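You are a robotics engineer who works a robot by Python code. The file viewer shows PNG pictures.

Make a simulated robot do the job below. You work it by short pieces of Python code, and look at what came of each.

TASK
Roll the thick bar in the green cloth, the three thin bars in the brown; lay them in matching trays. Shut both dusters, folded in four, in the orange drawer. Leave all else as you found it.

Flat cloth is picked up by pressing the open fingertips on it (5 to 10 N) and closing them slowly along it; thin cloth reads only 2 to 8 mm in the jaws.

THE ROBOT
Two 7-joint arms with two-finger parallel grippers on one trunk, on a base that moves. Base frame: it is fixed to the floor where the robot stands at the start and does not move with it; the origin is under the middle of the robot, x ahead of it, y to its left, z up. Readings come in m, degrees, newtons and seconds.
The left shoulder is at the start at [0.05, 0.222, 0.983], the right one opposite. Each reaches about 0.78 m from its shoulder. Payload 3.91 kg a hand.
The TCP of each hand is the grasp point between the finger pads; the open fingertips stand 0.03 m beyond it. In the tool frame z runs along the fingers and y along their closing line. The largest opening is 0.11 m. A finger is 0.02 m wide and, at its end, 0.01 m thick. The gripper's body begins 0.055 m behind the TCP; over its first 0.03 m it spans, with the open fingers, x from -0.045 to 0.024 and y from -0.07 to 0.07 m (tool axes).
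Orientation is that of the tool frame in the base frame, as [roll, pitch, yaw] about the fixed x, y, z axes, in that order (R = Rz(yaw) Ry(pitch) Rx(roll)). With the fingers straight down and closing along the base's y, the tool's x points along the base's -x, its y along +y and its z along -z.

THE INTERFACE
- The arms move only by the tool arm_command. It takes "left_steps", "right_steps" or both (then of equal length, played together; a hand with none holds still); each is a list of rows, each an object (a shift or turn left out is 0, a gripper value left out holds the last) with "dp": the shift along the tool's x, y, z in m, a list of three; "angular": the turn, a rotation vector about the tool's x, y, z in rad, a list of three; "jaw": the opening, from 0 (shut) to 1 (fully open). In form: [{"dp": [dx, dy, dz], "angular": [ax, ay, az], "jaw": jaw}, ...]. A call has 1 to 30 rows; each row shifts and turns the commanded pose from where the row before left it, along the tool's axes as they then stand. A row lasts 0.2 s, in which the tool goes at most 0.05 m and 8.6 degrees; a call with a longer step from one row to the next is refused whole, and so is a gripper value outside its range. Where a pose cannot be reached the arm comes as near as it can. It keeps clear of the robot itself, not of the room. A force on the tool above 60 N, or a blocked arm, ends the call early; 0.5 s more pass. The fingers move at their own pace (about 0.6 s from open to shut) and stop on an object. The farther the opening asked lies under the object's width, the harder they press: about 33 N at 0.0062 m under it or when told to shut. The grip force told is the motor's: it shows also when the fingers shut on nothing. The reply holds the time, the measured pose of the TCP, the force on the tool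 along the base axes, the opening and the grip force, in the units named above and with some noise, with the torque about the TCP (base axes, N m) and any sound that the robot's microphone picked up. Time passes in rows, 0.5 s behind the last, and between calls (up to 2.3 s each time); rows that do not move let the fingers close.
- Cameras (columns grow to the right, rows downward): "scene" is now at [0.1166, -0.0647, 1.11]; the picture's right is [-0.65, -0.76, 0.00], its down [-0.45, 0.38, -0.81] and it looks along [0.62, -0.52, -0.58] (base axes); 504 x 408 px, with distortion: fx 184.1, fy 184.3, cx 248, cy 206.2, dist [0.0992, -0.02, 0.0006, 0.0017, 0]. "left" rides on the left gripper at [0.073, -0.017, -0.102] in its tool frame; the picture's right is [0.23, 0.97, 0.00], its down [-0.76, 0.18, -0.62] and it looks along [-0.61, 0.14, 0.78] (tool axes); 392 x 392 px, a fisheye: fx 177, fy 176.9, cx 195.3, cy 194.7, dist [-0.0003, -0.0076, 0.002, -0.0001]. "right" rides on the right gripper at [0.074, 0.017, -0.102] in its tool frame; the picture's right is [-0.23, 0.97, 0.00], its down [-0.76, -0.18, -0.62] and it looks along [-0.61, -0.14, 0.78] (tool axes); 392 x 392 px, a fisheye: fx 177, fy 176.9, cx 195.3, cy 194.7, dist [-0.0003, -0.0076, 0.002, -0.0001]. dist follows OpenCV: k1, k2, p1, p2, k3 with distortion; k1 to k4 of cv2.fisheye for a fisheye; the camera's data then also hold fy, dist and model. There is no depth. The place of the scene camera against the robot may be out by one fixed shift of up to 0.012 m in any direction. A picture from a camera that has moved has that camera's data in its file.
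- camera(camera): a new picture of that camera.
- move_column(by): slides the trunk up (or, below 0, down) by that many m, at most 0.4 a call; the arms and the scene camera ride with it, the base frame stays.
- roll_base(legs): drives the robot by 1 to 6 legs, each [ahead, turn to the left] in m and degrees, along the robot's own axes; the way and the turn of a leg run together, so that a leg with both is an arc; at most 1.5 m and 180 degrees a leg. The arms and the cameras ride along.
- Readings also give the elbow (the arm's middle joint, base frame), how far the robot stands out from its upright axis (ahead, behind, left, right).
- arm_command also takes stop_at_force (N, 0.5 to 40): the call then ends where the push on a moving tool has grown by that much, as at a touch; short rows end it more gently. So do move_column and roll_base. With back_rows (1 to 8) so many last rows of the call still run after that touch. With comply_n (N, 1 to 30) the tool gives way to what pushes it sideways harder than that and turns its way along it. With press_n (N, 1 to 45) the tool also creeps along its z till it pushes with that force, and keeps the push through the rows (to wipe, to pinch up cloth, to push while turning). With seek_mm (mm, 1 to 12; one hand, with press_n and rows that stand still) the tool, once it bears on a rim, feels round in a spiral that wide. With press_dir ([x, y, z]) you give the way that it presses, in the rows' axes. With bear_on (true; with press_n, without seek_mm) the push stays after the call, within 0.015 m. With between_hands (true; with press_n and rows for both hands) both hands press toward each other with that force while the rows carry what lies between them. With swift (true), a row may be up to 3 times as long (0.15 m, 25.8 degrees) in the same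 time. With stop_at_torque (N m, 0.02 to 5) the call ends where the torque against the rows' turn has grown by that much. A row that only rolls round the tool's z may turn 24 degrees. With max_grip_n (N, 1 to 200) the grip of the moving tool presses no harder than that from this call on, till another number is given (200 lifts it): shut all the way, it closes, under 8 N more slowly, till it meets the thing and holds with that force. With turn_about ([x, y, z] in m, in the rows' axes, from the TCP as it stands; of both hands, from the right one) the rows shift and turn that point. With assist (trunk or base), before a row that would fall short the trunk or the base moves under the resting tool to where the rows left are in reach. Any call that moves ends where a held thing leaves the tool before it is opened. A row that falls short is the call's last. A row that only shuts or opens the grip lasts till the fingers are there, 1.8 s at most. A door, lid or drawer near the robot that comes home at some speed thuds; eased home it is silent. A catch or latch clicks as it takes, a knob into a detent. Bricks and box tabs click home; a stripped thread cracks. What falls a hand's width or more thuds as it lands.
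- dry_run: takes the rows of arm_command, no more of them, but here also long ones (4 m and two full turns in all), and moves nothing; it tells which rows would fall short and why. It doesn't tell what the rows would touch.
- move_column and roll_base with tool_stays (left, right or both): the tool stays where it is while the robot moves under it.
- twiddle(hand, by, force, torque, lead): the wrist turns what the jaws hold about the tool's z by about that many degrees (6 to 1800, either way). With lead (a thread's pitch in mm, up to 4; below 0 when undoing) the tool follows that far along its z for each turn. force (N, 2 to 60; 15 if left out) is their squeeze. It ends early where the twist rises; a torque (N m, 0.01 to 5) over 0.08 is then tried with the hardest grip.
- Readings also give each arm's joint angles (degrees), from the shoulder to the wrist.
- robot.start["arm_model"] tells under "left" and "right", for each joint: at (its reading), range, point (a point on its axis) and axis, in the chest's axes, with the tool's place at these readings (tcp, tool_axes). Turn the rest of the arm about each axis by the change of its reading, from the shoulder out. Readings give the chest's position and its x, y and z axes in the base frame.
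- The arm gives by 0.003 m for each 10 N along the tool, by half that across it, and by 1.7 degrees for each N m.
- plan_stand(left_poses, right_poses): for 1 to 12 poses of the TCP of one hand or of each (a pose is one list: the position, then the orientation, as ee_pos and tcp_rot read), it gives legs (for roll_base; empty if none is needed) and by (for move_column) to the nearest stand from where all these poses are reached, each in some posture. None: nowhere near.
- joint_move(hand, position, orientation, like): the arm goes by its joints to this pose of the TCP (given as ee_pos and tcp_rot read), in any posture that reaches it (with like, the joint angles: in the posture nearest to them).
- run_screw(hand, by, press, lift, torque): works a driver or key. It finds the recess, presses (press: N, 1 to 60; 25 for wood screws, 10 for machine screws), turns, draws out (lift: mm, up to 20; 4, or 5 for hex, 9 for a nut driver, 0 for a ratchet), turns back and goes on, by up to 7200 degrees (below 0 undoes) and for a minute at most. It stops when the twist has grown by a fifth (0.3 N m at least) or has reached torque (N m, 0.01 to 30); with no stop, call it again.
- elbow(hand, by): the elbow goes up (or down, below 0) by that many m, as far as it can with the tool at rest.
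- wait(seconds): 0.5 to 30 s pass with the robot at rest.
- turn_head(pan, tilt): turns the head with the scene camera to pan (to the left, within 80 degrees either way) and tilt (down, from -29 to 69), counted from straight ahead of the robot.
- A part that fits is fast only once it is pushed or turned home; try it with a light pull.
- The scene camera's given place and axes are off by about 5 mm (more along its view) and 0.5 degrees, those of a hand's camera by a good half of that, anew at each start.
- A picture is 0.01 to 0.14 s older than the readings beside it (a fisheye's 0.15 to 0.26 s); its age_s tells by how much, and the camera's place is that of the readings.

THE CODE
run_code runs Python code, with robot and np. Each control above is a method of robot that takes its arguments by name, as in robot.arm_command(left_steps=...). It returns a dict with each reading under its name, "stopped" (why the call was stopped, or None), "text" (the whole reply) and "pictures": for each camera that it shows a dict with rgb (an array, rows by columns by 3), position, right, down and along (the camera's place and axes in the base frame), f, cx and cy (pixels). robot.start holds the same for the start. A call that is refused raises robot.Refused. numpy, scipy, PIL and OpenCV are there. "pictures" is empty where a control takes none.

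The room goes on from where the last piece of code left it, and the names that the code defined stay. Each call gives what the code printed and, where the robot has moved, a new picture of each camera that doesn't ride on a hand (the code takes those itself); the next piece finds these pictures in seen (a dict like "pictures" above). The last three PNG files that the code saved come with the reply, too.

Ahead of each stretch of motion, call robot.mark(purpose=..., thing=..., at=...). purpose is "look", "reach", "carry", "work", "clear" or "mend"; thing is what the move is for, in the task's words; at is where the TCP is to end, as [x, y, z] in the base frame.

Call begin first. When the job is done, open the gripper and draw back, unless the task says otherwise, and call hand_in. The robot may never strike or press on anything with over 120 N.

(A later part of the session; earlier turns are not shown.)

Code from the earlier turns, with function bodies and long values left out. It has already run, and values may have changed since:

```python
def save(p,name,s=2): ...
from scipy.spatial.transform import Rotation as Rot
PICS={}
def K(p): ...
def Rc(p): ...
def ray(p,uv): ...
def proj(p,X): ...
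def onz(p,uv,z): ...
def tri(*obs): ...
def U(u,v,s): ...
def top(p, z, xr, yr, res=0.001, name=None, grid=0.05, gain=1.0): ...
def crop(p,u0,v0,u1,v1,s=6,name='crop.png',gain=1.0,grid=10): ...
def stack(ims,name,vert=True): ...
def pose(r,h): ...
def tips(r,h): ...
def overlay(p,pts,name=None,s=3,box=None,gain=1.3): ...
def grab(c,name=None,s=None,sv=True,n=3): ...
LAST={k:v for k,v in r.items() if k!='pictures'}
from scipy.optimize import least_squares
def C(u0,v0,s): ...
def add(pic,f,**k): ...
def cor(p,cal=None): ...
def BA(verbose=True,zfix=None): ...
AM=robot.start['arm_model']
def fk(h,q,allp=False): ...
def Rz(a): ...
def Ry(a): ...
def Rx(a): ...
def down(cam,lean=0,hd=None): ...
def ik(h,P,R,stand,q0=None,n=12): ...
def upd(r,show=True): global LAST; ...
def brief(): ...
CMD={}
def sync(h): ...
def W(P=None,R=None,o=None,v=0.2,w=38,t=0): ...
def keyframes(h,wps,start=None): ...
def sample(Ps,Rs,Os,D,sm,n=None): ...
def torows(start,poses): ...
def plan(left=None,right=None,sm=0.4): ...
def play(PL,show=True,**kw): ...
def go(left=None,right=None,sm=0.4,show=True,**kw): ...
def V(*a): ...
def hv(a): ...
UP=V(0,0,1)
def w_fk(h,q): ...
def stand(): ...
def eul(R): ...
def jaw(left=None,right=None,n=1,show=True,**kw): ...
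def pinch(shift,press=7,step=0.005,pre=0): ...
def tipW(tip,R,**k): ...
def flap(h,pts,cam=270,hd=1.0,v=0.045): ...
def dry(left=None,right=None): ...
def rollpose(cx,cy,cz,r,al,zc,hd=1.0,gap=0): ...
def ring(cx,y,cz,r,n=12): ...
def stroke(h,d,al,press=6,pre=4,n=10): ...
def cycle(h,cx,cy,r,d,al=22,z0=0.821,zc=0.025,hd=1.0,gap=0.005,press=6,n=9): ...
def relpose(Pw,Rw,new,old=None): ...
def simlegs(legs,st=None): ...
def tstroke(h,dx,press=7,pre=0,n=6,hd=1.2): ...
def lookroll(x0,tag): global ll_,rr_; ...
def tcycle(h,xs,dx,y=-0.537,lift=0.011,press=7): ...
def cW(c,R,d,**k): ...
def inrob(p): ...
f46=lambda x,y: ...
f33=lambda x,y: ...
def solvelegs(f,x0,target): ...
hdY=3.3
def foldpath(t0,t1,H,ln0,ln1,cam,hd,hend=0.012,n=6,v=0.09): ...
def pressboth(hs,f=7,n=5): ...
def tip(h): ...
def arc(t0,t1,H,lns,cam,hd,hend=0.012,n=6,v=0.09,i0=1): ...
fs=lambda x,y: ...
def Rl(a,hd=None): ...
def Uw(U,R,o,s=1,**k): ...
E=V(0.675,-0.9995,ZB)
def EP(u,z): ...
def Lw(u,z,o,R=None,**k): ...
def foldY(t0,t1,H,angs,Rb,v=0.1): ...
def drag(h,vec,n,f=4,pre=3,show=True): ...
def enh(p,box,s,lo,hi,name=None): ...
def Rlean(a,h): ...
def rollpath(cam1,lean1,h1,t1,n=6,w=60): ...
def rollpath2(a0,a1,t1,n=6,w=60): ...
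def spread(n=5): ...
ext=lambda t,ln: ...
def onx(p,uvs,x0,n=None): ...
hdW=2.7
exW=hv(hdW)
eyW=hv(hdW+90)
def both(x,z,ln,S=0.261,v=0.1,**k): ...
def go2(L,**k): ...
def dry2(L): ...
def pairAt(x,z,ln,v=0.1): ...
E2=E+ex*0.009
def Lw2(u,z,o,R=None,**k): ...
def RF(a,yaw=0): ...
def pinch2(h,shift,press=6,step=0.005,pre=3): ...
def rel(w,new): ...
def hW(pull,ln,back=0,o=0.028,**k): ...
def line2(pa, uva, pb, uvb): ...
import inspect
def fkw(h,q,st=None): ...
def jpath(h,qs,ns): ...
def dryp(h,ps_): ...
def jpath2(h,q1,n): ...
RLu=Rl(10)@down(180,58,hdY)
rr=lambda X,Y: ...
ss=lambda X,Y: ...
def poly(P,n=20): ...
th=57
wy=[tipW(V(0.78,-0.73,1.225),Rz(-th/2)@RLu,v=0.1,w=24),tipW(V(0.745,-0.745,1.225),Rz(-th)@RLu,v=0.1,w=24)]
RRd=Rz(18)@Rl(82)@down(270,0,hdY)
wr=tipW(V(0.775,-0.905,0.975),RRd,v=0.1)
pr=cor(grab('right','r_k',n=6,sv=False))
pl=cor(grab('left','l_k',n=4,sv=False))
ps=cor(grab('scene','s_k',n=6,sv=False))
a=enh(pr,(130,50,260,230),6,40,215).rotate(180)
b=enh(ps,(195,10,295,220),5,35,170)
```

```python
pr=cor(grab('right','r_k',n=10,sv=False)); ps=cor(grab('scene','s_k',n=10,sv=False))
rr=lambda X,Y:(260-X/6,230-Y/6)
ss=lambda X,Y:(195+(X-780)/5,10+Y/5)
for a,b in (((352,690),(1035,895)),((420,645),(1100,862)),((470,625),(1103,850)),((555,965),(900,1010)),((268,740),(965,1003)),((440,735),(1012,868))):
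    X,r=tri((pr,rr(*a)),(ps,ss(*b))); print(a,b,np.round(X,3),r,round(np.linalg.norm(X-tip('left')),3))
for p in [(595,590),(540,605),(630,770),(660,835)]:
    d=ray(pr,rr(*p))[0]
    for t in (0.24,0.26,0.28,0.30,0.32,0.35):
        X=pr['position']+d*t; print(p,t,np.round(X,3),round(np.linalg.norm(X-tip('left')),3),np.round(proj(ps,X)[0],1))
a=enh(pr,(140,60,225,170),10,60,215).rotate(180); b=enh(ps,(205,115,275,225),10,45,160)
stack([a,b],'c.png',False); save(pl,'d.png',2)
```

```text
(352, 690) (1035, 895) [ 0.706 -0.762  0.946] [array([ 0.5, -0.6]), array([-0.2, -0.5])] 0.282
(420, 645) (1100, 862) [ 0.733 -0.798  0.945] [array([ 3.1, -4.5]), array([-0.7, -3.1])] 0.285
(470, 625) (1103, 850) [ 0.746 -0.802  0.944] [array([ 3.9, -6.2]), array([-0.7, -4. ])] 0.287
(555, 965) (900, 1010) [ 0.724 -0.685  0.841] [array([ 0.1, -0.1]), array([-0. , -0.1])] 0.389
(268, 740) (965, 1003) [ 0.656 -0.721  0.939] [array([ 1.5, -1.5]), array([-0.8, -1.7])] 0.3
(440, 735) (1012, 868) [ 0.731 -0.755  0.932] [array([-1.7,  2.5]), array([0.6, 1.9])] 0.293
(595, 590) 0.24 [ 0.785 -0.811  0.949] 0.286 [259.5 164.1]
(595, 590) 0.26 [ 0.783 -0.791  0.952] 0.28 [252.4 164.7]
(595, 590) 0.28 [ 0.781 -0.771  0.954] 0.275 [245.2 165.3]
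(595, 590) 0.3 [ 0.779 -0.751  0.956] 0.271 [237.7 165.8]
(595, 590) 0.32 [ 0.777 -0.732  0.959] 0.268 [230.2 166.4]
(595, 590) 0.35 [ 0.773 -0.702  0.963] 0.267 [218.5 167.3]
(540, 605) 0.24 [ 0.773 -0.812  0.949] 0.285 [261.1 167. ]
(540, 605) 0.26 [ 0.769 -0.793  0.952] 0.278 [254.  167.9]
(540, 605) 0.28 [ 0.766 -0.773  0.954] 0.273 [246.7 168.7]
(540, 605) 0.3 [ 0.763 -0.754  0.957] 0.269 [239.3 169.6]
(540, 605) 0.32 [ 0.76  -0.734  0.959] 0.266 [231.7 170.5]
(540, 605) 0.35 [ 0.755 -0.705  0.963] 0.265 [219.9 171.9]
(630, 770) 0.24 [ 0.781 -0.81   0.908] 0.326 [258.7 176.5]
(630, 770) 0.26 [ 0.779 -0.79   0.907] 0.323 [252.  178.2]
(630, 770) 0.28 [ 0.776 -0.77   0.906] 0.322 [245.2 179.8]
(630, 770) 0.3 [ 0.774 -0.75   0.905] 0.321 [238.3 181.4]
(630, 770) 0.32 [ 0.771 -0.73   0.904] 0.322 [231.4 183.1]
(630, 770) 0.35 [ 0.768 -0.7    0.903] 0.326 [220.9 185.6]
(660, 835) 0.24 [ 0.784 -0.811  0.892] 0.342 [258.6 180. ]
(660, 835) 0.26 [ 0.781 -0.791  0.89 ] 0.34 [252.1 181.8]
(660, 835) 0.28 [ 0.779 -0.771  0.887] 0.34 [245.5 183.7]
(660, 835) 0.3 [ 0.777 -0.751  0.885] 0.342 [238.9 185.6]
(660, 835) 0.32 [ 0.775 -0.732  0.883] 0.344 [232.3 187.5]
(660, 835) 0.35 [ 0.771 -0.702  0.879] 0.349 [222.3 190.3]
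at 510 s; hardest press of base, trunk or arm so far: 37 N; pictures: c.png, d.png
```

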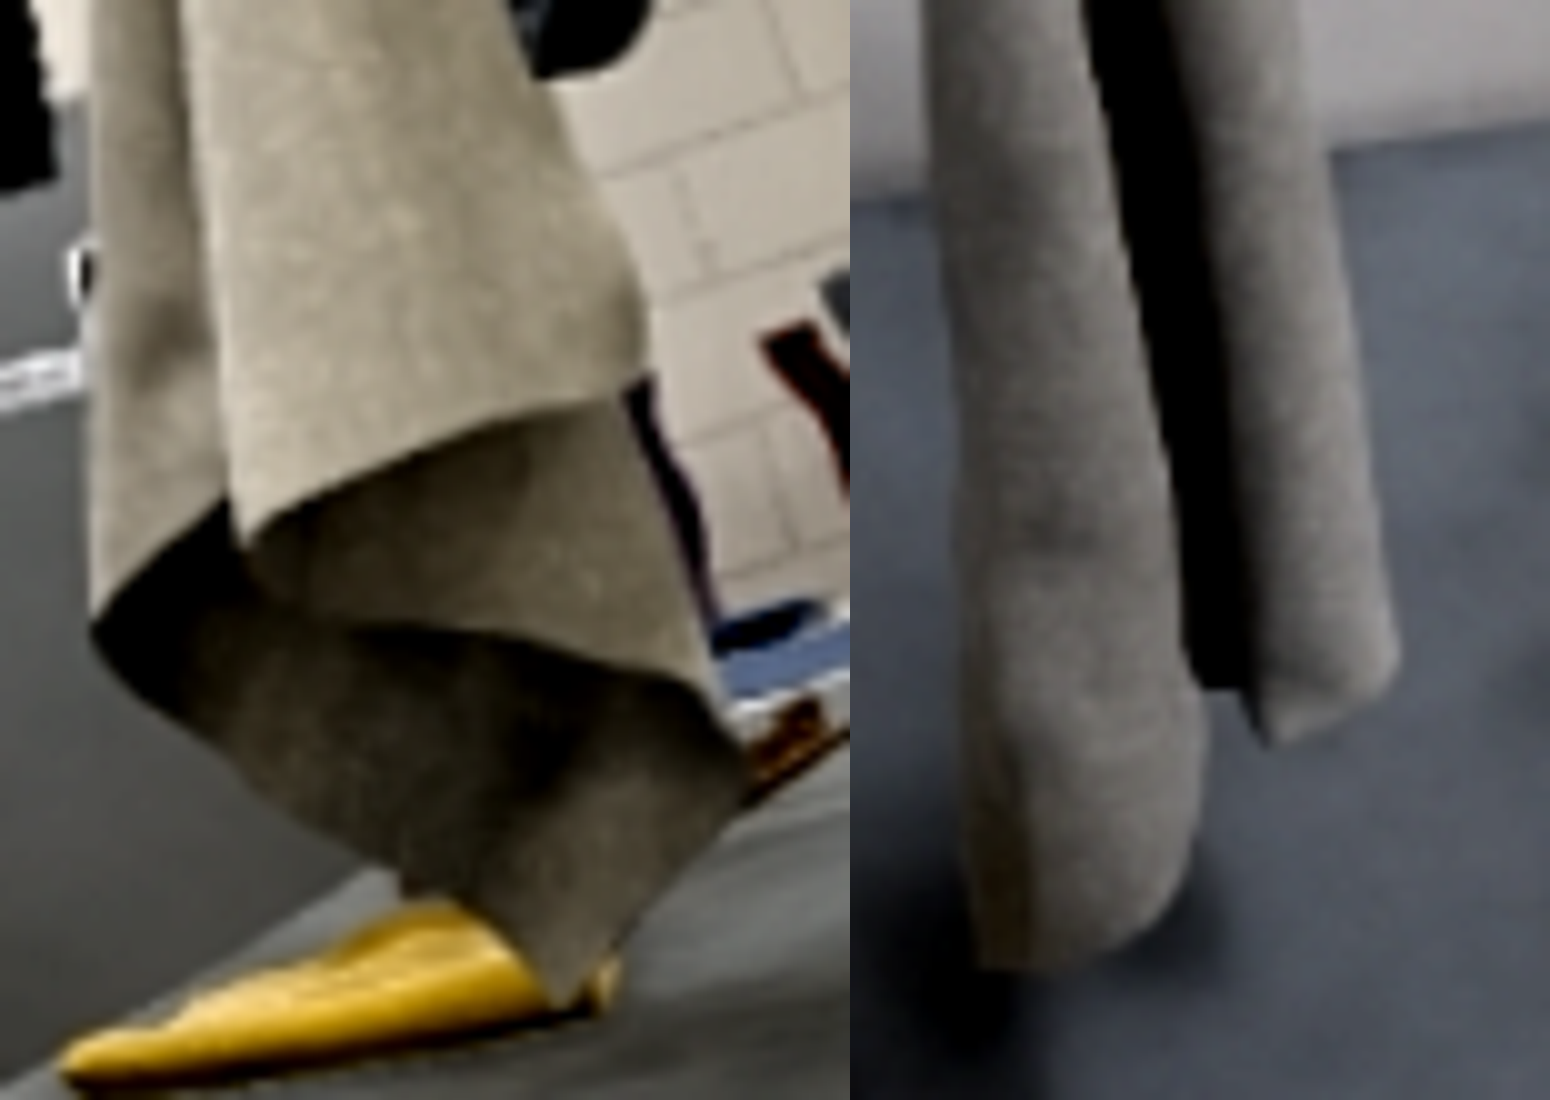

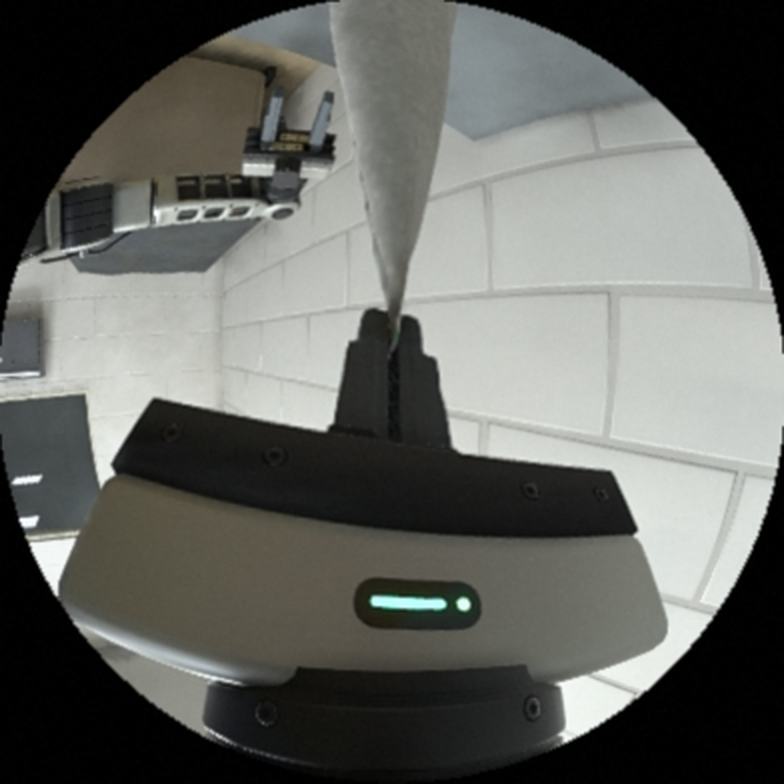

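```python
def ikc(h,P,R,q0,wq=None,qref=None,st=None,wp=1000,wr=300):
    st=st or stand(); rg=np.array(AM[h]['range']); Pc=Rz(-st[2])@(np.array(P)-[st[0],st[1],st[3]]); Rcc=Rz(-st[2])@R
    wq=np.full(7,0.01) if wq is None else np.array(wq); qref=np.array(q0 if qref is None else qref,float)
    def f(q):
        p,r_=fk(h,q); return np.r_[(p-Pc)*wp,Rot.from_matrix(r_@Rcc.T).as_rotvec()*wr,(q-qref)*wq]
    s=least_squares(f,np.clip(q0,rg[:,0]+.1,rg[:,1]-.1),bounds=(rg[:,0],rg[:,1]),max_nfev=80)
    return s.x,np.linalg.norm(s.fun[:3])/wp,np.degrees(np.linalg.norm(s.fun[3:6])/wr)
for tp in (V(0.70,-0.76,1.225),V(0.66,-0.76,1.225),V(0.70,-0.70,1.225)):
  for th in (100,115,130):
    R=Rz(-th)@RLu
    for q0 in ([140,20,-135,95,-140,-45,-100],[110,30,-80,95,40,-45,60]):
        q,ep,er=ikc('left',tp-R[:,2]*0.03,R,np.array(q0,float))
        print(tp,th,np.round(q).astype(int).tolist(),round(ep,3),round(er,1),np.round(fkw('left',q)[2][3],2))
```

```text
[ 0.7   -0.76   1.225] 100 [149, 17, -140, 98, -148, -46, -100] 0.0 0.0 [ 0.48 -0.4   1.42]
[ 0.7   -0.76   1.225] 100 [88, 26, -57, 98, 113, -67, -31] 0.0 0.0 [ 0.6  -0.35  1.18]
[ 0.7   -0.76   1.225] 115 [141, 14, -137, 84, -153, -63, -104] 0.0 0.0 [ 0.52 -0.42  1.4 ]
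[ 0.7   -0.76   1.225] 115 [86, 19, -53, 84, 121, -80, -49] 0.0 0.0 [ 0.61 -0.39  1.18]
[ 0.7   -0.76   1.225] 130 [133, 7, -135, 69, -157, -81, -108] 0.0 0.0 [ 0.55 -0.45  1.38]
[ 0.7   -0.76   1.225] 130 [85, 8, -46, 69, 121, -97, -62] 0.0 0.0 [ 0.62 -0.44  1.17]
[ 0.66  -0.76   1.225] 100 [154, 20, -139, 107, -147, -42, -100] 0.0 0.0 [ 0.46 -0.39  1.43]
[ 0.66  -0.76   1.225] 100 [87, 28, -55, 107, 111, -65, -24] 0.0 0.0 [ 0.59 -0.34  1.18]
[ 0.66  -0.76   1.225] 115 [146, 17, -136, 95, -153, -58, -104] 0.0 0.0 [ 0.5  -0.4   1.41]
[ 0.66  -0.76   1.225] 115 [86, 23, -54, 95, 122, -75, -43] 0.0 0.0 [ 0.6  -0.37  1.18]
[ 0.66  -0.76   1.225] 130 [138, 12, -134, 81, -157, -75, -109] 0.0 0.0 [ 0.53 -0.42  1.39]
[ 0.66  -0.76   1.225] 130 [82, 11, -45, 81, 122, -93, -54] 0.0 0.0 [ 0.62 -0.42  1.16]
[ 0.7   -0.7    1.225] 100 [151, 24, -145, 100, -153, -51, -101] 0.0 0.0 [ 0.47 -0.36  1.42]
[ 0.7   -0.7    1.225] 100 [87, 35, -55, 100, 119, -70, -37] 0.0 0.0 [ 0.57 -0.31  1.18]
[ 0.7   -0.7    1.225] 115 [143, 21, -141, 87, -157, -68, -106] 0.0 0.0 [ 0.51 -0.38  1.4 ]
[ 0.7   -0.7    1.225] 115 [86, 28, -53, 87, 127, -83, -53] 0.0 0.0 [ 0.59 -0.34  1.18]
[ 0.7   -0.7    1.225] 130 [135, 15, -138, 72, -160, -85, -111] 0.0 0.0 [ 0.54 -0.41  1.38]
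[ 0.7   -0.7    1.225] 130 [87, 19, -51, 72, 130, -98, -65] 0.0 0.0 [ 0.61 -0.39  1.18]
at 510 s; hardest press of base, trunk or arm so far: 37 N; pictures: none, as the robot has not moved
```

```python
rg=np.array(AM['left']['range'])
def marg(q): return np.min(np.minimum(q-rg[:,0],rg[:,1]-q))
qL=np.array(LAST['left_joint angles']); qR=np.array(LAST['right_joint angles'])
def ikm(h,P,R,q0):
    st=stand(); Pc=Rz(-st[2])@(np.array(P)-[st[0],st[1],st[3]]); Rcc=Rz(-st[2])@R
    def f(q):
        p,r_=fk(h,q); m=np.minimum(q-rg[:,0],rg[:,1]-q)
        return np.r_[(p-Pc)*1000,Rot.from_matrix(r_@Rcc.T).as_rotvec()*300,np.maximum(0,15-m)*0.1,(q-q0)*0.003]
    s=least_squares(f,np.clip(q0,rg[:,0]+.1,rg[:,1]-.1),bounds=(rg[:,0],rg[:,1]),max_nfev=50)
    return s.x,np.linalg.norm(s.fun[:6])
for x,y in ((0.745,-0.745),(0.68,-0.72),(0.68,-0.66),(0.64,-0.68),(0.72,-0.62),(0.64,-0.76)):
    tp=V(x,y,1.245); best=None;q=qL.copy()
    for th in range(55,95,5):
        R=Rz(-th)@RLu; q1,e=ikm('left',tp-R[:,2]*0.03,R,q)
        if e>1 or marg(q1)<4: break
        best=(th,q1); q=q1
    if not best: print(x,y,'none'); continue
    D=tp+Rz(-(best[0]-57))@V(0.030,-0.035,-0.26); bb=None;q=qR.copy()
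    for yaw in range(15,70,5):
        R=Rz(yaw)@Rl(80)@down(270,0,hdY); q1,e=ikm('right',D-R[:,2]*0.05,R,q)
        if e>1 or marg(q1)<4: break
        bb=(yaw,q1); q=q1
    print(x,y,'th',best[0],np.round(best[1]).astype(int).tolist(),'yaw',bb[0],np.round(bb[1]).astype(int).tolist(),'mismatch',(15-(best[0]-57))-(93.3+bb[0]-180))
```

```text
0.745 -0.745 th 65 [111, 33, -80, 109, -89, 50, -164] yaw 30 [70, 25, -76, 35, 150, -108, -106] mismatch 63.7
0.68 -0.72 th 70 [101, 39, -63, 121, -89, 60, -164] yaw 45 [70, 27, -81, 50, 151, -109, -106] mismatch 43.69999999999999
0.68 -0.66 th 65 [90, 45, -48, 125, -89, 70, -165] yaw 45 [70, 18, -80, 46, 150, -105, -104] mismatch 48.69999999999999
0.64 -0.68 th 70 [87, 41, -42, 130, -89, 74, -163] yaw 55 [71, 21, -85, 54, 151, -108, -106] mismatch 33.69999999999999
0.72 -0.62 th 55 [105, 54, -67, 123, -89, 60, -163] yaw 35 [70, 10, -77, 33, 149, -100, -103] mismatch 68.69999999999999
0.64 -0.76 th 80 [93, 29, -53, 121, -90, 66, -167] yaw 50 [69, 37, -84, 65, 152, -108, -107] mismatch 28.69999999999999
at 510 s; hardest press of base, trunk or arm so far: 37 N; pictures: none, as the robot has not moved
```

```python
th=77; tp=V(0.645,-0.76,1.235)
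wl=tipW(tp,Rz(-th)@RLu,v=0.07,w=16)
D=tp+Rz(-(th-57))@V(0.037,-0.035,-0.272); print(D)
RRd=Rz(44)@Rl(80)@down(270,0,hdY); wr=tipW(D+V(-0.003,0,0.012)-RRd[:,2]*0.065,RRd,o=0.05,v=0.1)
PL=plan(left=[wl],right=[wr],sm=0.6)
rows={h+'_steps':[{k:v for k,v in r.items() if k!='jaw'} for r in torows(CMD[h],p)] for h,p in PL.items()}
print(len(rows['left_steps']),robot.dry_run(**rows)['text'])
dry(right=[wr,tipW(D+V(-0.003,0,0.012)+RRd[:,2]*0.025,RRd)])
print(wr['P'])
```

```text
[ 0.6678 -0.8055  0.963 ]
10 every row is in reach
every row is in reach
[ 0.7336 -0.869   0.9915]
at 510 s; hardest press of base, trunk or arm so far: 37 N; pictures: scene
```

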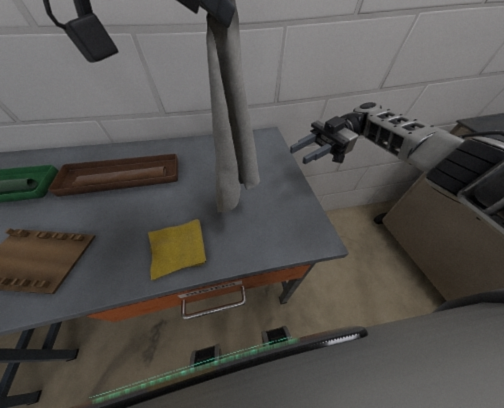

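```python
robot.mark(purpose='reach',thing='white duster',at=wr['P'].tolist())
wl['v']=0.05; wl['w']=10
go(left=[wl],right=[wr],sm=0.8)
```

```text
t 512.9 stopped: None base [0.2926, -0.7074, 3.3] chest 1.1831
  left [0.6342, -0.7366, 1.25] [161.2, 56.7, 90.5] F [2.2, 0.8, -1.8] open 0.0019 grip 33.4 q [134, 38, -100, 124, -71, 30, -169] elb [0.499, -0.307, 1.353]
  right [0.7326, -0.8696, 0.9917] [177.9, 80.4, -44.6] F [1.0, -3.1, 0.5] open 0.0504 grip 0.1 q [68, 35, -78, 50, 150, -115, -108] elb [0.599, -1.067, 1.09]
  >> left joints allow a turn about the tool's z of: [0.0, -360.0]
  >> right joints allow a turn about the tool's z of: [290.0, -60.0]
  >> hardest press of base, trunk or arm so far: 37 N
  >> stops so far: 2, the hardest at 67 N
at 513 s; hardest press of base, trunk or arm so far: 37 N; pictures: scene
```

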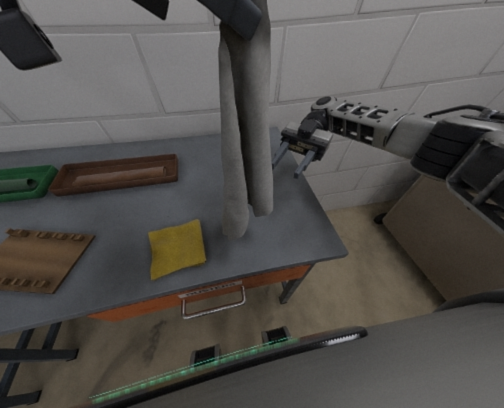

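```python
grab('scene',n=3)
pr=cor(grab('right','r_m',n=6,sv=False)); pl=cor(grab('left','l_m',n=4,sv=False)); ps=cor(grab('scene','s_m',n=6,sv=False))
a=enh(pr,(120,50,270,230),6,40,215).rotate(180); b=enh(ps,(215,70,345,250),6,35,170)
stack([a,b],'c.png',False); save(pl,'d.png',2)
```

```text
at 517 s; hardest press of base, trunk or arm so far: 37 N; pictures: c.png, d.png
```

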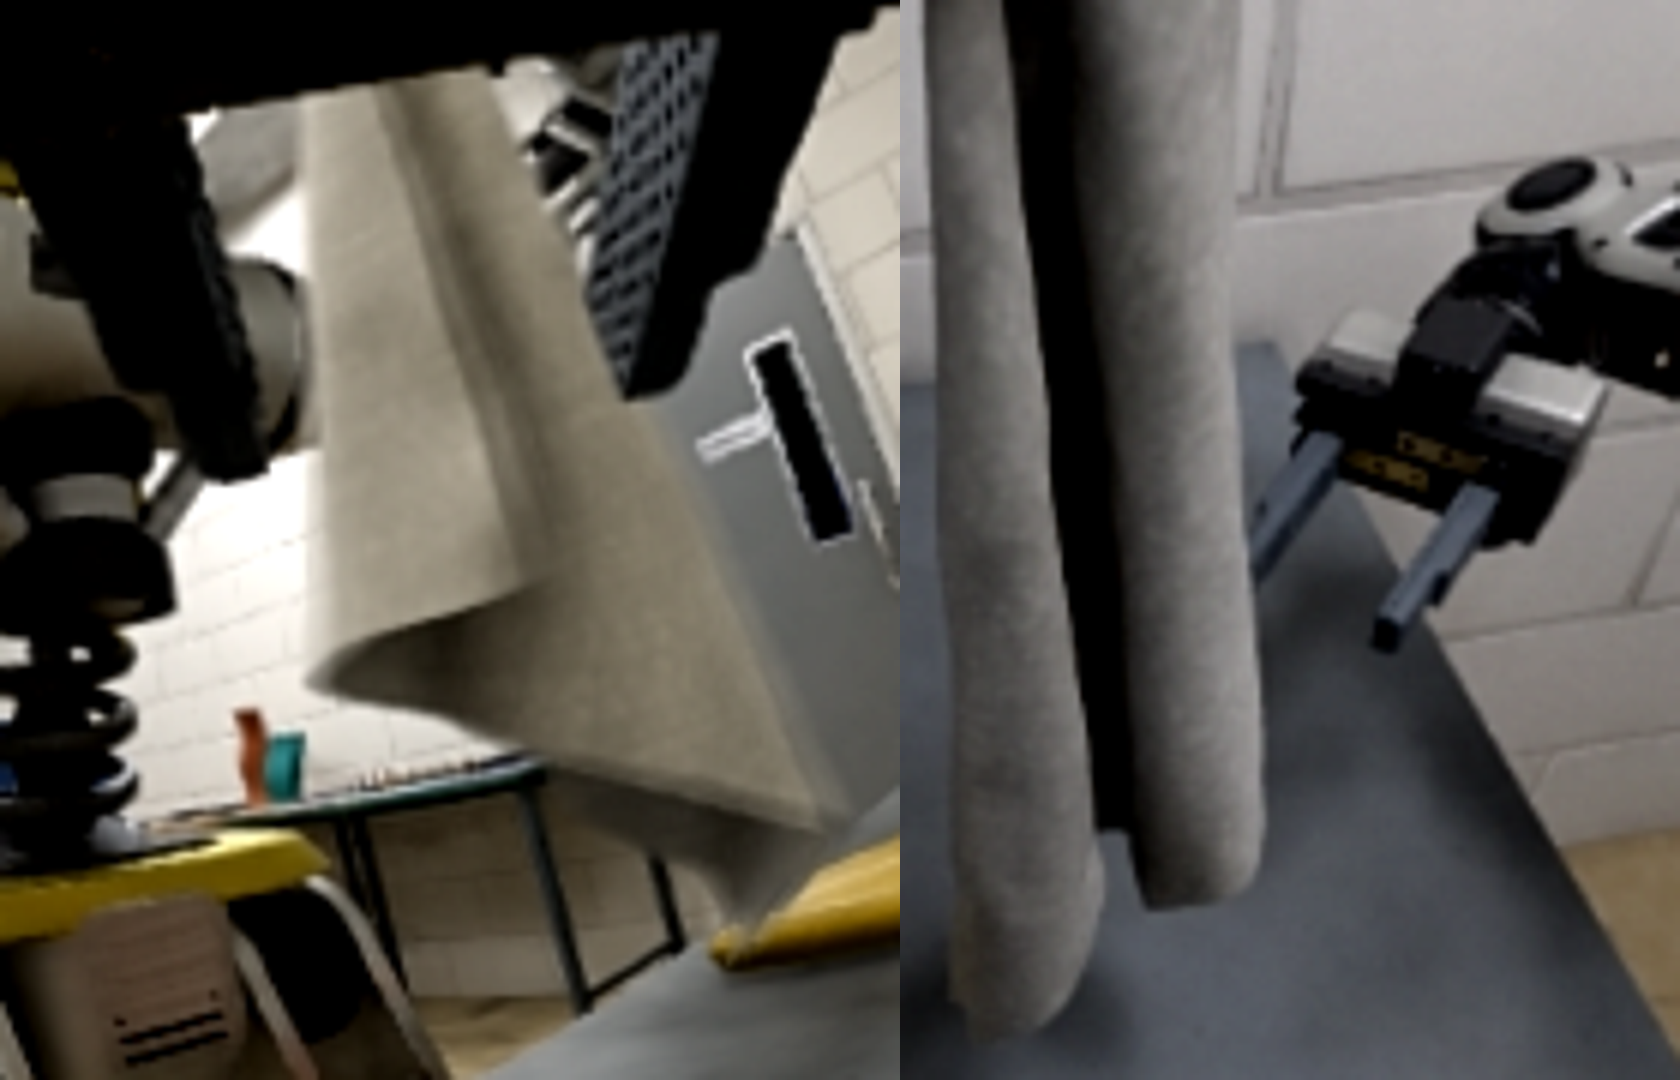

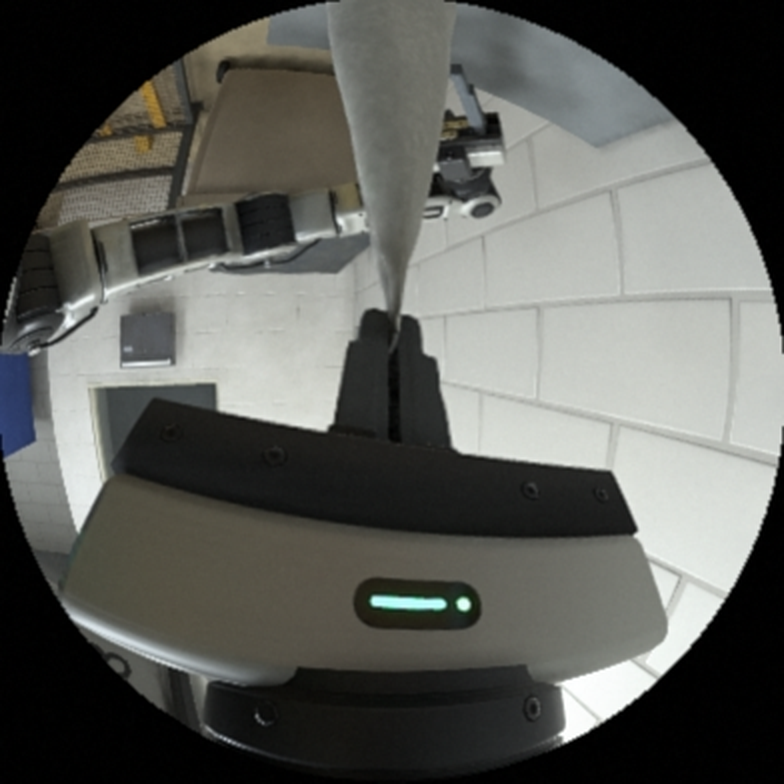

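```python
pr=cor(grab('right','r_m',n=8,sv=False)); ps=cor(grab('scene','s_m',n=6,sv=False))
crop(pr,135,70,245,220,9,'c.png',1.2)
prk=cor(PICS['r_k']); tk=V(0.7267,-0.7264,1.2405); Rk=Rot.from_euler('xyz',[161.0,56.9,110.4],degrees=True).as_matrix()
tm,Rm_=pose(LAST,'left')
# earlier right picture carried along with the left hand (the duster turned with it)
Q=Rm_@Rk.T; pv=dict(prk); pv['position']=Q@(prk['position']-tk)+tm
for k in ('right','down','along'): pv[k]=Q@prk[k]
rk=lambda X,Y:(260-X/6,230-Y/6)
```

```text
at 517 s; hardest press of base, trunk or arm so far: 37 N; pictures: c.png
```

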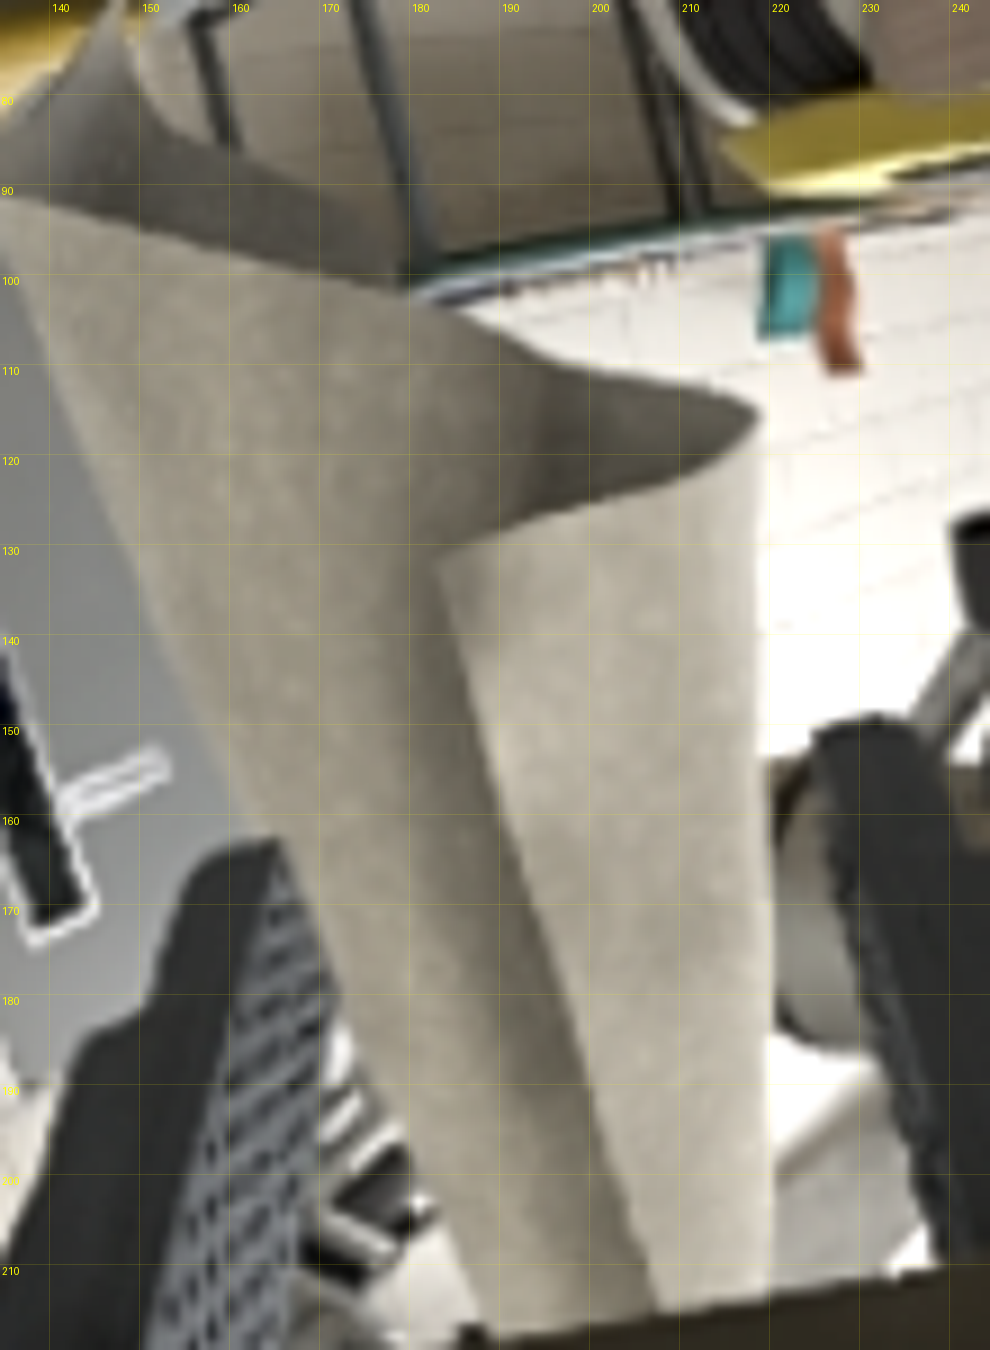

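```python
Rr=CMD['right'][1]; tr=tip('right')
sm_=lambda X,Y:(215+(X-900)/6,70+Y/6)
for nm,o in (('D',[(pr,(183,131)),(pv,rk(597,592))]),('tube',[(pr,(219,115.5)),(ps,sm_(1150,908))]),('tube2',[(pr,(219,115.5)),(ps,sm_(1230,900))]),('bulge',[(pr,(210,122.5)),(ps,sm_(1258,850))]),('C',[(pr,(146,69)),(pv,rk(555,965))]),('far',[(pr,(131,90)),(pv,rk(660,835))])):
    X,r=tri(*o); print(nm,np.round(X,4),r,np.round(Rr.T@(X-tr),4))
for p in [(183,131),(190,158),(200,188),(200,125.5),(210,122.5)]:
    d=ray(pr,p)[0]
    for t in (0.18,0.20,0.22,0.24):
        X=pr['position']+d*t; print(p,t,np.round(X,3),np.round(Rr.T@(X-tr),3),round(np.linalg.norm(X-tip('left')),3),np.round(proj(ps,X)[0],1))
```

```text
D [ 0.67   -0.794   0.9627] [array([0. , 0.2]), array([-0. , -0.1])] [ 0.0114 -0.012   0.0711]
tube [ 0.591 -0.776  0.962] [array([-6.5,  3.2]), array([4.8, 3.3])] [-0.      0.0283  0.1404]
tube2 [ 0.6012 -0.797   0.9573] [array([-0.6,  0.3]), array([0.4, 0.3])] [0.0083 0.0368 0.1198]
bulge [ 0.6236 -0.806   0.9608] [array([ 4.1, -1.9]), array([-2.4, -1.7])] [0.0088 0.0283 0.097 ]
C [ 0.6436 -0.7116  0.8532] [array([0.2, 0.6]), array([-0.3, -0.5])] [ 0.1062 -0.0547  0.1643]
far [ 0.685  -0.7227  0.8869] [array([0.2, 0.7]), array([-0.2, -0.5])] [ 0.0796 -0.0746  0.121 ]
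(183, 131) 0.18 [ 0.695 -0.824  0.958] [ 0.023 -0.007  0.034] 0.289 [272.7 185.7]
(183, 131) 0.2 [ 0.682 -0.809  0.96 ] [ 0.017 -0.009  0.053] 0.282 [267.5 189.7]
(183, 131) 0.22 [ 0.67  -0.793  0.963] [ 0.011 -0.012  0.072] 0.276 [262.1 193.8]
(183, 131) 0.24 [ 0.657 -0.778  0.965] [ 0.006 -0.015  0.091] 0.271 [256.4 198.2]
(190, 158) 0.18 [ 0.698 -0.829  0.985] [-0.003 -0.006  0.024] 0.264 [275.6 175.7]
(190, 158) 0.2 [ 0.686 -0.814  0.991] [-0.012 -0.008  0.041] 0.253 [270.5 178.4]
(190, 158) 0.22 [ 0.674 -0.799  0.997] [-0.021 -0.011  0.059] 0.243 [265.2 181.3]
(190, 158) 0.24 [ 0.662 -0.784  1.002] [-0.03  -0.014  0.077] 0.235 [259.5 184.4]
(200, 188) 0.18 [ 0.704 -0.839  1.015] [-0.031 -0.002  0.007] 0.241 [281.4 163. ]
(200, 188) 0.2 [ 0.692 -0.825  1.024] [-0.043 -0.004  0.023] 0.226 [277.  163.9]
(200, 188) 0.22 [ 0.681 -0.812  1.033] [-0.054 -0.007  0.039] 0.212 [272.2 164.9]
(200, 188) 0.24 [ 0.669 -0.798  1.042] [-0.066 -0.009  0.055] 0.198 [267. 166.]
(200, 125.5) 0.18 [ 0.681 -0.836  0.956] [0.024 0.011 0.036] 0.291 [278.9 189.6]
(200, 125.5) 0.2 [ 0.667 -0.822  0.959] [0.018 0.01  0.055] 0.284 [274.5 194.2]
(200, 125.5) 0.22 [ 0.653 -0.808  0.961] [0.013 0.009 0.074] 0.278 [269.9 199. ]
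(200, 125.5) 0.24 [ 0.639 -0.794  0.963] [0.007 0.009 0.093] 0.274 [265.1 204.1]
(210, 122.5) 0.18 [ 0.674 -0.843  0.955] [0.025 0.021 0.036] 0.293 [282.8 191.8]
(210, 122.5) 0.2 [ 0.659 -0.83   0.958] [0.019 0.022 0.056] 0.287 [278.9 196.7]
(210, 122.5) 0.22 [ 0.645 -0.817  0.96 ] [0.014 0.022 0.075] 0.281 [274.9 201.9]
(210, 122.5) 0.24 [ 0.63  -0.804  0.962] [0.008 0.022 0.094] 0.277 [270.6 207.4]
at 517 s; hardest press of base, trunk or arm so far: 37 N; pictures: none, as the robot has not moved
```

```python
tD=tr+Rr@V(-0.003,0.003,0.092)
robot.mark(purpose='reach',thing='white duster',at=(tD-Rr[:,2]*0.03).tolist())
go(right=[tipW(tD,Rr,v=0.08)],show=False)
pr=cor(grab('right','r_n',n=1,sv=False))
crop(pr,135,100,255,220,8,'c.png',1.2); brief()
```

```text
t 519.2 stopped: None base [0.2926, -0.7074, 3.3] chest 1.1824
  left [0.6345, -0.7367, 1.2501] [161.2, 56.7, 90.5] F [1.3, 1.3, -2.0] open 0.0019 grip 33.1 q [134, 38, -100, 124, -71, 30, -169] elb [0.499, -0.307, 1.352]
  right [0.6631, -0.8099, 0.9788] [177.8, 80.4, -44.8] F [2.5, -4.3, 0.1] open 0.0504 grip 0.0 q [62, 42, -79, 78, 150, -96, -103] elb [0.572, -1.099, 1.076]
  >> right joints allow a turn about the tool's z of: [280.0, -80.0]
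  >> hardest press of base, trunk or arm so far: 37 N
  >> stops so far: 2, the hardest at 67 N
at 520 s; hardest press of base, trunk or arm so far: 37 N; pictures: scene, c.png
```

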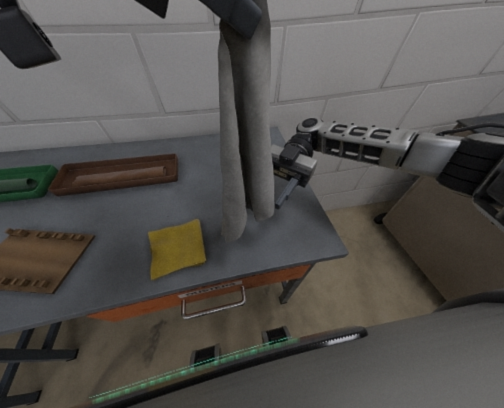

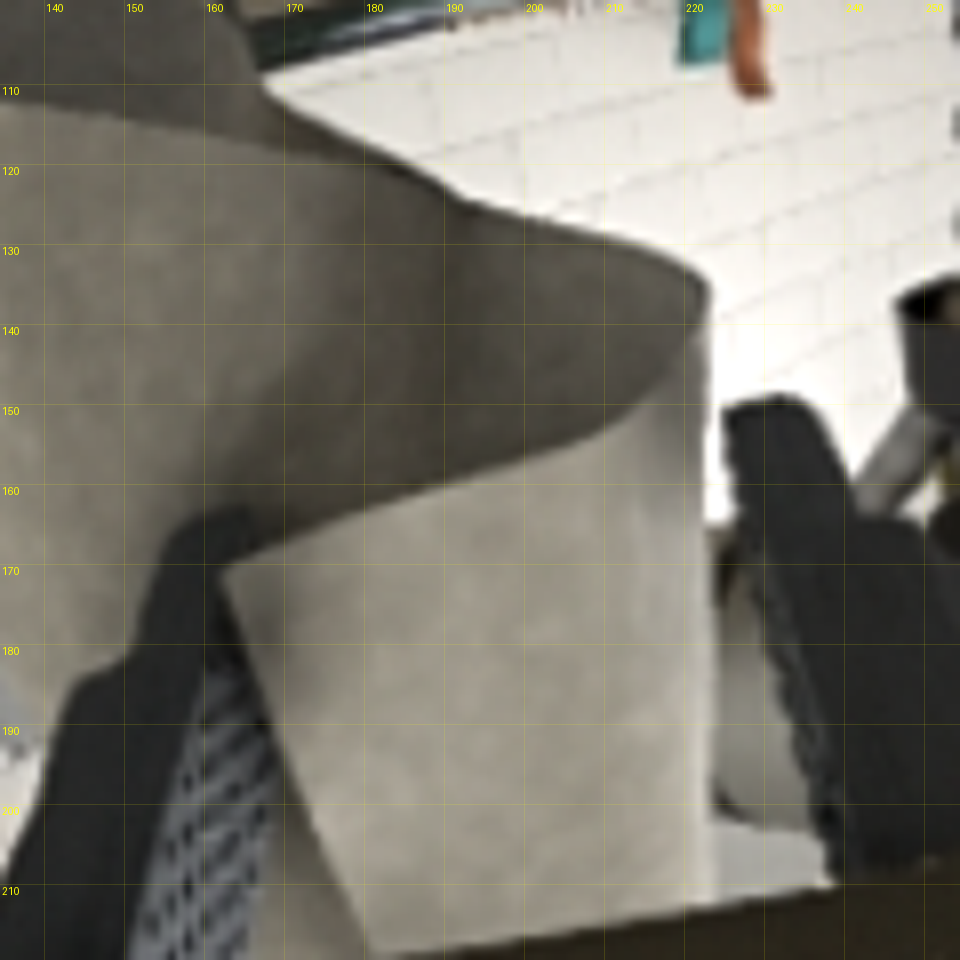

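```python
pr=cor(grab('right','r_n',n=4,sv=False)); prm=cor(PICS['r_m']); tr=tip('right')
for nm,o in (('D',[(pr,(162,170.5)),(prm,(183,131))]),('bulge',[(pr,(210,153)),(prm,(210,122.5))]),('tube',[(pr,(223,136)),(prm,(219,115.5))])):
    X,r=tri(*o); print(nm,np.round(X,4),r,np.round(Rr.T@(X-tr),4))
for p in [(162,170.5),(170,193),(180,217),(190,160),(210,153)]:
    d=Rr.T@ray(pr,p)[0]; o=Rr.T@(pr['position']-tr)
    print(p,[np.round(o+d*(z-o[2])/d[2],3).tolist() for z in (-0.035,-0.025,-0.015,0,0.01)])
crop(pr,135,100,255,220,8,'c.png',1.2)
```

```text
D [ 0.6846 -0.8094  0.9584] [array([2.9, 1.5]), array([-1.7, -0.9])] [ 0.0223 -0.0136 -0.041 ]
bulge [ 0.6468 -0.8171  0.9593] [array([1.9, 0. ]), array([-1.2,  0. ])] [ 0.0175  0.0177 -0.019 ]
tube [ 0.6073 -0.8009  0.9565] [array([ 1.8, -0.3]), array([-1.2,  0.2])] [0.0134 0.0326 0.0209]
(162, 170.5) [[0.021, -0.017, -0.035], [0.015, -0.021, -0.025], [0.01, -0.024, -0.015], [0.002, -0.03, 0.0], [-0.004, -0.033, 0.01]]
(170, 193) [[0.001, -0.018, -0.035], [-0.007, -0.022, -0.025], [-0.014, -0.025, -0.015], [-0.025, -0.031, 0.0], [-0.032, -0.035, 0.01]]
(180, 217) [[-0.025, -0.018, -0.035], [-0.035, -0.022, -0.025], [-0.045, -0.026, -0.015], [-0.06, -0.031, 0.0], [-0.07, -0.035, 0.01]]
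(190, 160) [[0.024, 0.003, -0.035], [0.019, 0.002, -0.025], [0.014, 0.0, -0.015], [0.006, -0.002, 0.0], [0.001, -0.004, 0.01]]
(210, 153) [[0.026, 0.017, -0.035], [0.021, 0.016, -0.025], [0.016, 0.016, -0.015], [0.009, 0.016, 0.0], [0.004, 0.016, 0.01]]
at 520 s; hardest press of base, trunk or arm so far: 37 N; pictures: c.png
```

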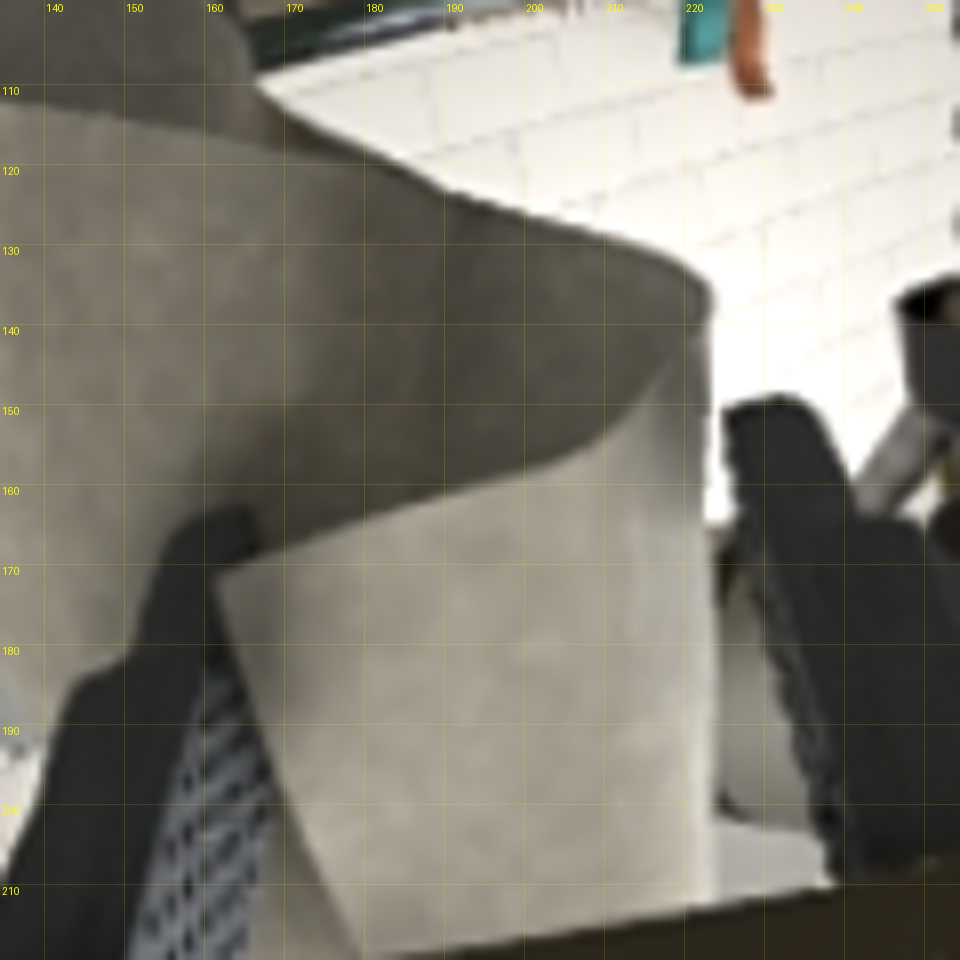

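```python
jaw(right=0,n=2)
pr=cor(grab('right','r_o',n=2,sv=False))
crop(pr,135,100,255,220,8,'c.png',1.2)
```

```text
t 525.4 stopped: None base [0.2926, -0.7074, 3.3] chest 1.1824
  left [0.6345, -0.7366, 1.2501] [161.2, 56.7, 90.5] F [1.0, 1.3, -3.6] open 0.0019 grip 33.2 q [134, 38, -100, 124, -71, 30, -169] elb [0.499, -0.307, 1.352]
  right [0.6634, -0.8102, 0.9789] [177.8, 80.4, -44.8] F [3.6, -4.7, 0.6] open 0.0079 grip 28.9 q [62, 42, -79, 78, 150, -96, -103] elb [0.572, -1.099, 1.076]
  >> right joints allow a turn about the tool's z of: [280.0, -80.0]
  >> hardest press of base, trunk or arm so far: 37 N
  >> stops so far: 2, the hardest at 67 N
at 526 s; hardest press of base, trunk or arm so far: 37 N; pictures: scene, c.png
```

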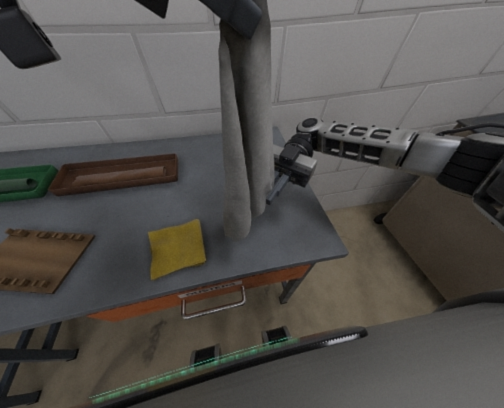

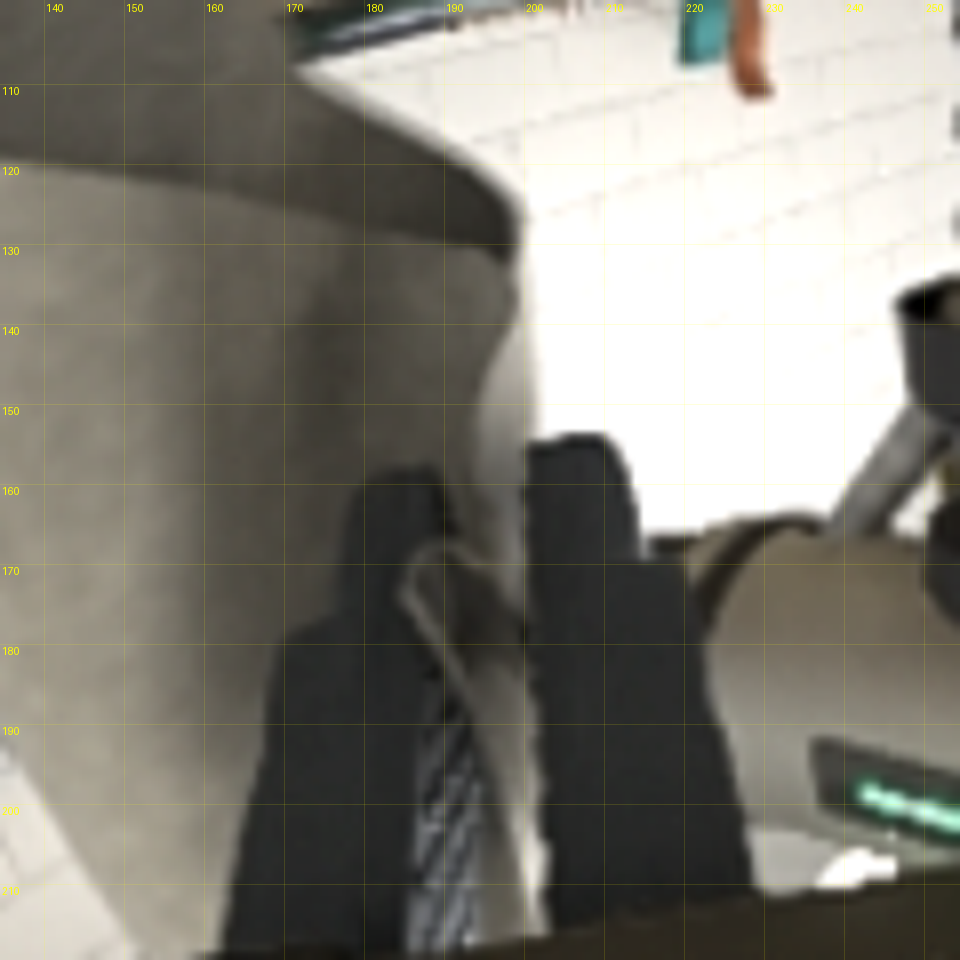

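```python
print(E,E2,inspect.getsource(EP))
def hem(x,z,S=0.252,off=-0.007,lo=(180,60,-60),rl=0,v=0.1,dzL=0,dxL=0,**k):
    r=E+exW*(x-E[0])+eyW*off; r=V(r[0],r[1],z)
    return tipW(r+eyW*S+UP*dzL+exW*dxL,down(*lo),v=v,**k),tipW(r,down(270,rl,hdW),v=v,**k)
seq=[hem(0.80,1.15,lo=(185,60,-55),rl=15),hem(0.86,1.10,lo=(185,60,-55),rl=25),hem(0.78,1.0,lo=(180,60,-62),rl=15),hem(0.68,0.93,lo=(180,60,-72),rl=5),hem(0.57,0.89,lo=(185,58,-85),rl=-12),hem(0.64,0.91,lo=(225,52,-75),rl=-8),hem(0.72,0.885,lo=(260,47,-65),rl=-8),hem(0.79,0.84,lo=(270,45,-60),rl=-10)]
qL=np.array(LAST['left_joint angles']); qR=np.array(LAST['right_joint angles'])
for a,b in seq:
    qL,e1=ikm('left',a['P'],a['R'],qL); qR,e2=ikm('right',b['P'],b['R'],qR)
    print(np.round(a['P']+a['R'][:,2]*0.03,3),np.round(qL).astype(int).tolist(),round(e1,1),np.round(fkw('left',qL)[2][3],2),'|',np.round(qR).astype(int).tolist(),round(e2,1))
```

```text
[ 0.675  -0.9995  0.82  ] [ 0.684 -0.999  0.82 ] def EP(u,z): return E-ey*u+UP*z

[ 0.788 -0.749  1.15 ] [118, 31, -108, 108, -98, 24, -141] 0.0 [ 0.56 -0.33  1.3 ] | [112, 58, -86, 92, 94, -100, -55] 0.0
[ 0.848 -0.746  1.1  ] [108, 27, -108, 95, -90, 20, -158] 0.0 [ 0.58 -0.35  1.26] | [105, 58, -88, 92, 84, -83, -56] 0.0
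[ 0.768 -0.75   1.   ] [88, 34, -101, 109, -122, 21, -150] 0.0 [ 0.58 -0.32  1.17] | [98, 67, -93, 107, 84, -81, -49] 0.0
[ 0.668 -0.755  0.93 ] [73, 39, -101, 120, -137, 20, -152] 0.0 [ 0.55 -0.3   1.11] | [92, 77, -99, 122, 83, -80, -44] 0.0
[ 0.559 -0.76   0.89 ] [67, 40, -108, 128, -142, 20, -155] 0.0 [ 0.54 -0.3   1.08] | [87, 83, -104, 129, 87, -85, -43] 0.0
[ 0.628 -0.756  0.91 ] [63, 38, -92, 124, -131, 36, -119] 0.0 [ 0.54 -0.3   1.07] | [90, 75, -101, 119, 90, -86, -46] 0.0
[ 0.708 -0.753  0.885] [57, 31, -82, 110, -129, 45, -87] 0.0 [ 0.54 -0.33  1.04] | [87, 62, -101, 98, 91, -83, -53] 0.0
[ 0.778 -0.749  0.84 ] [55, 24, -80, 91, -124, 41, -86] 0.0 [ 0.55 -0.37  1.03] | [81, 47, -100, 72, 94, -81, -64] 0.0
at 526 s; hardest press of base, trunk or arm so far: 37 N; pictures: none, as the robot has not moved
```

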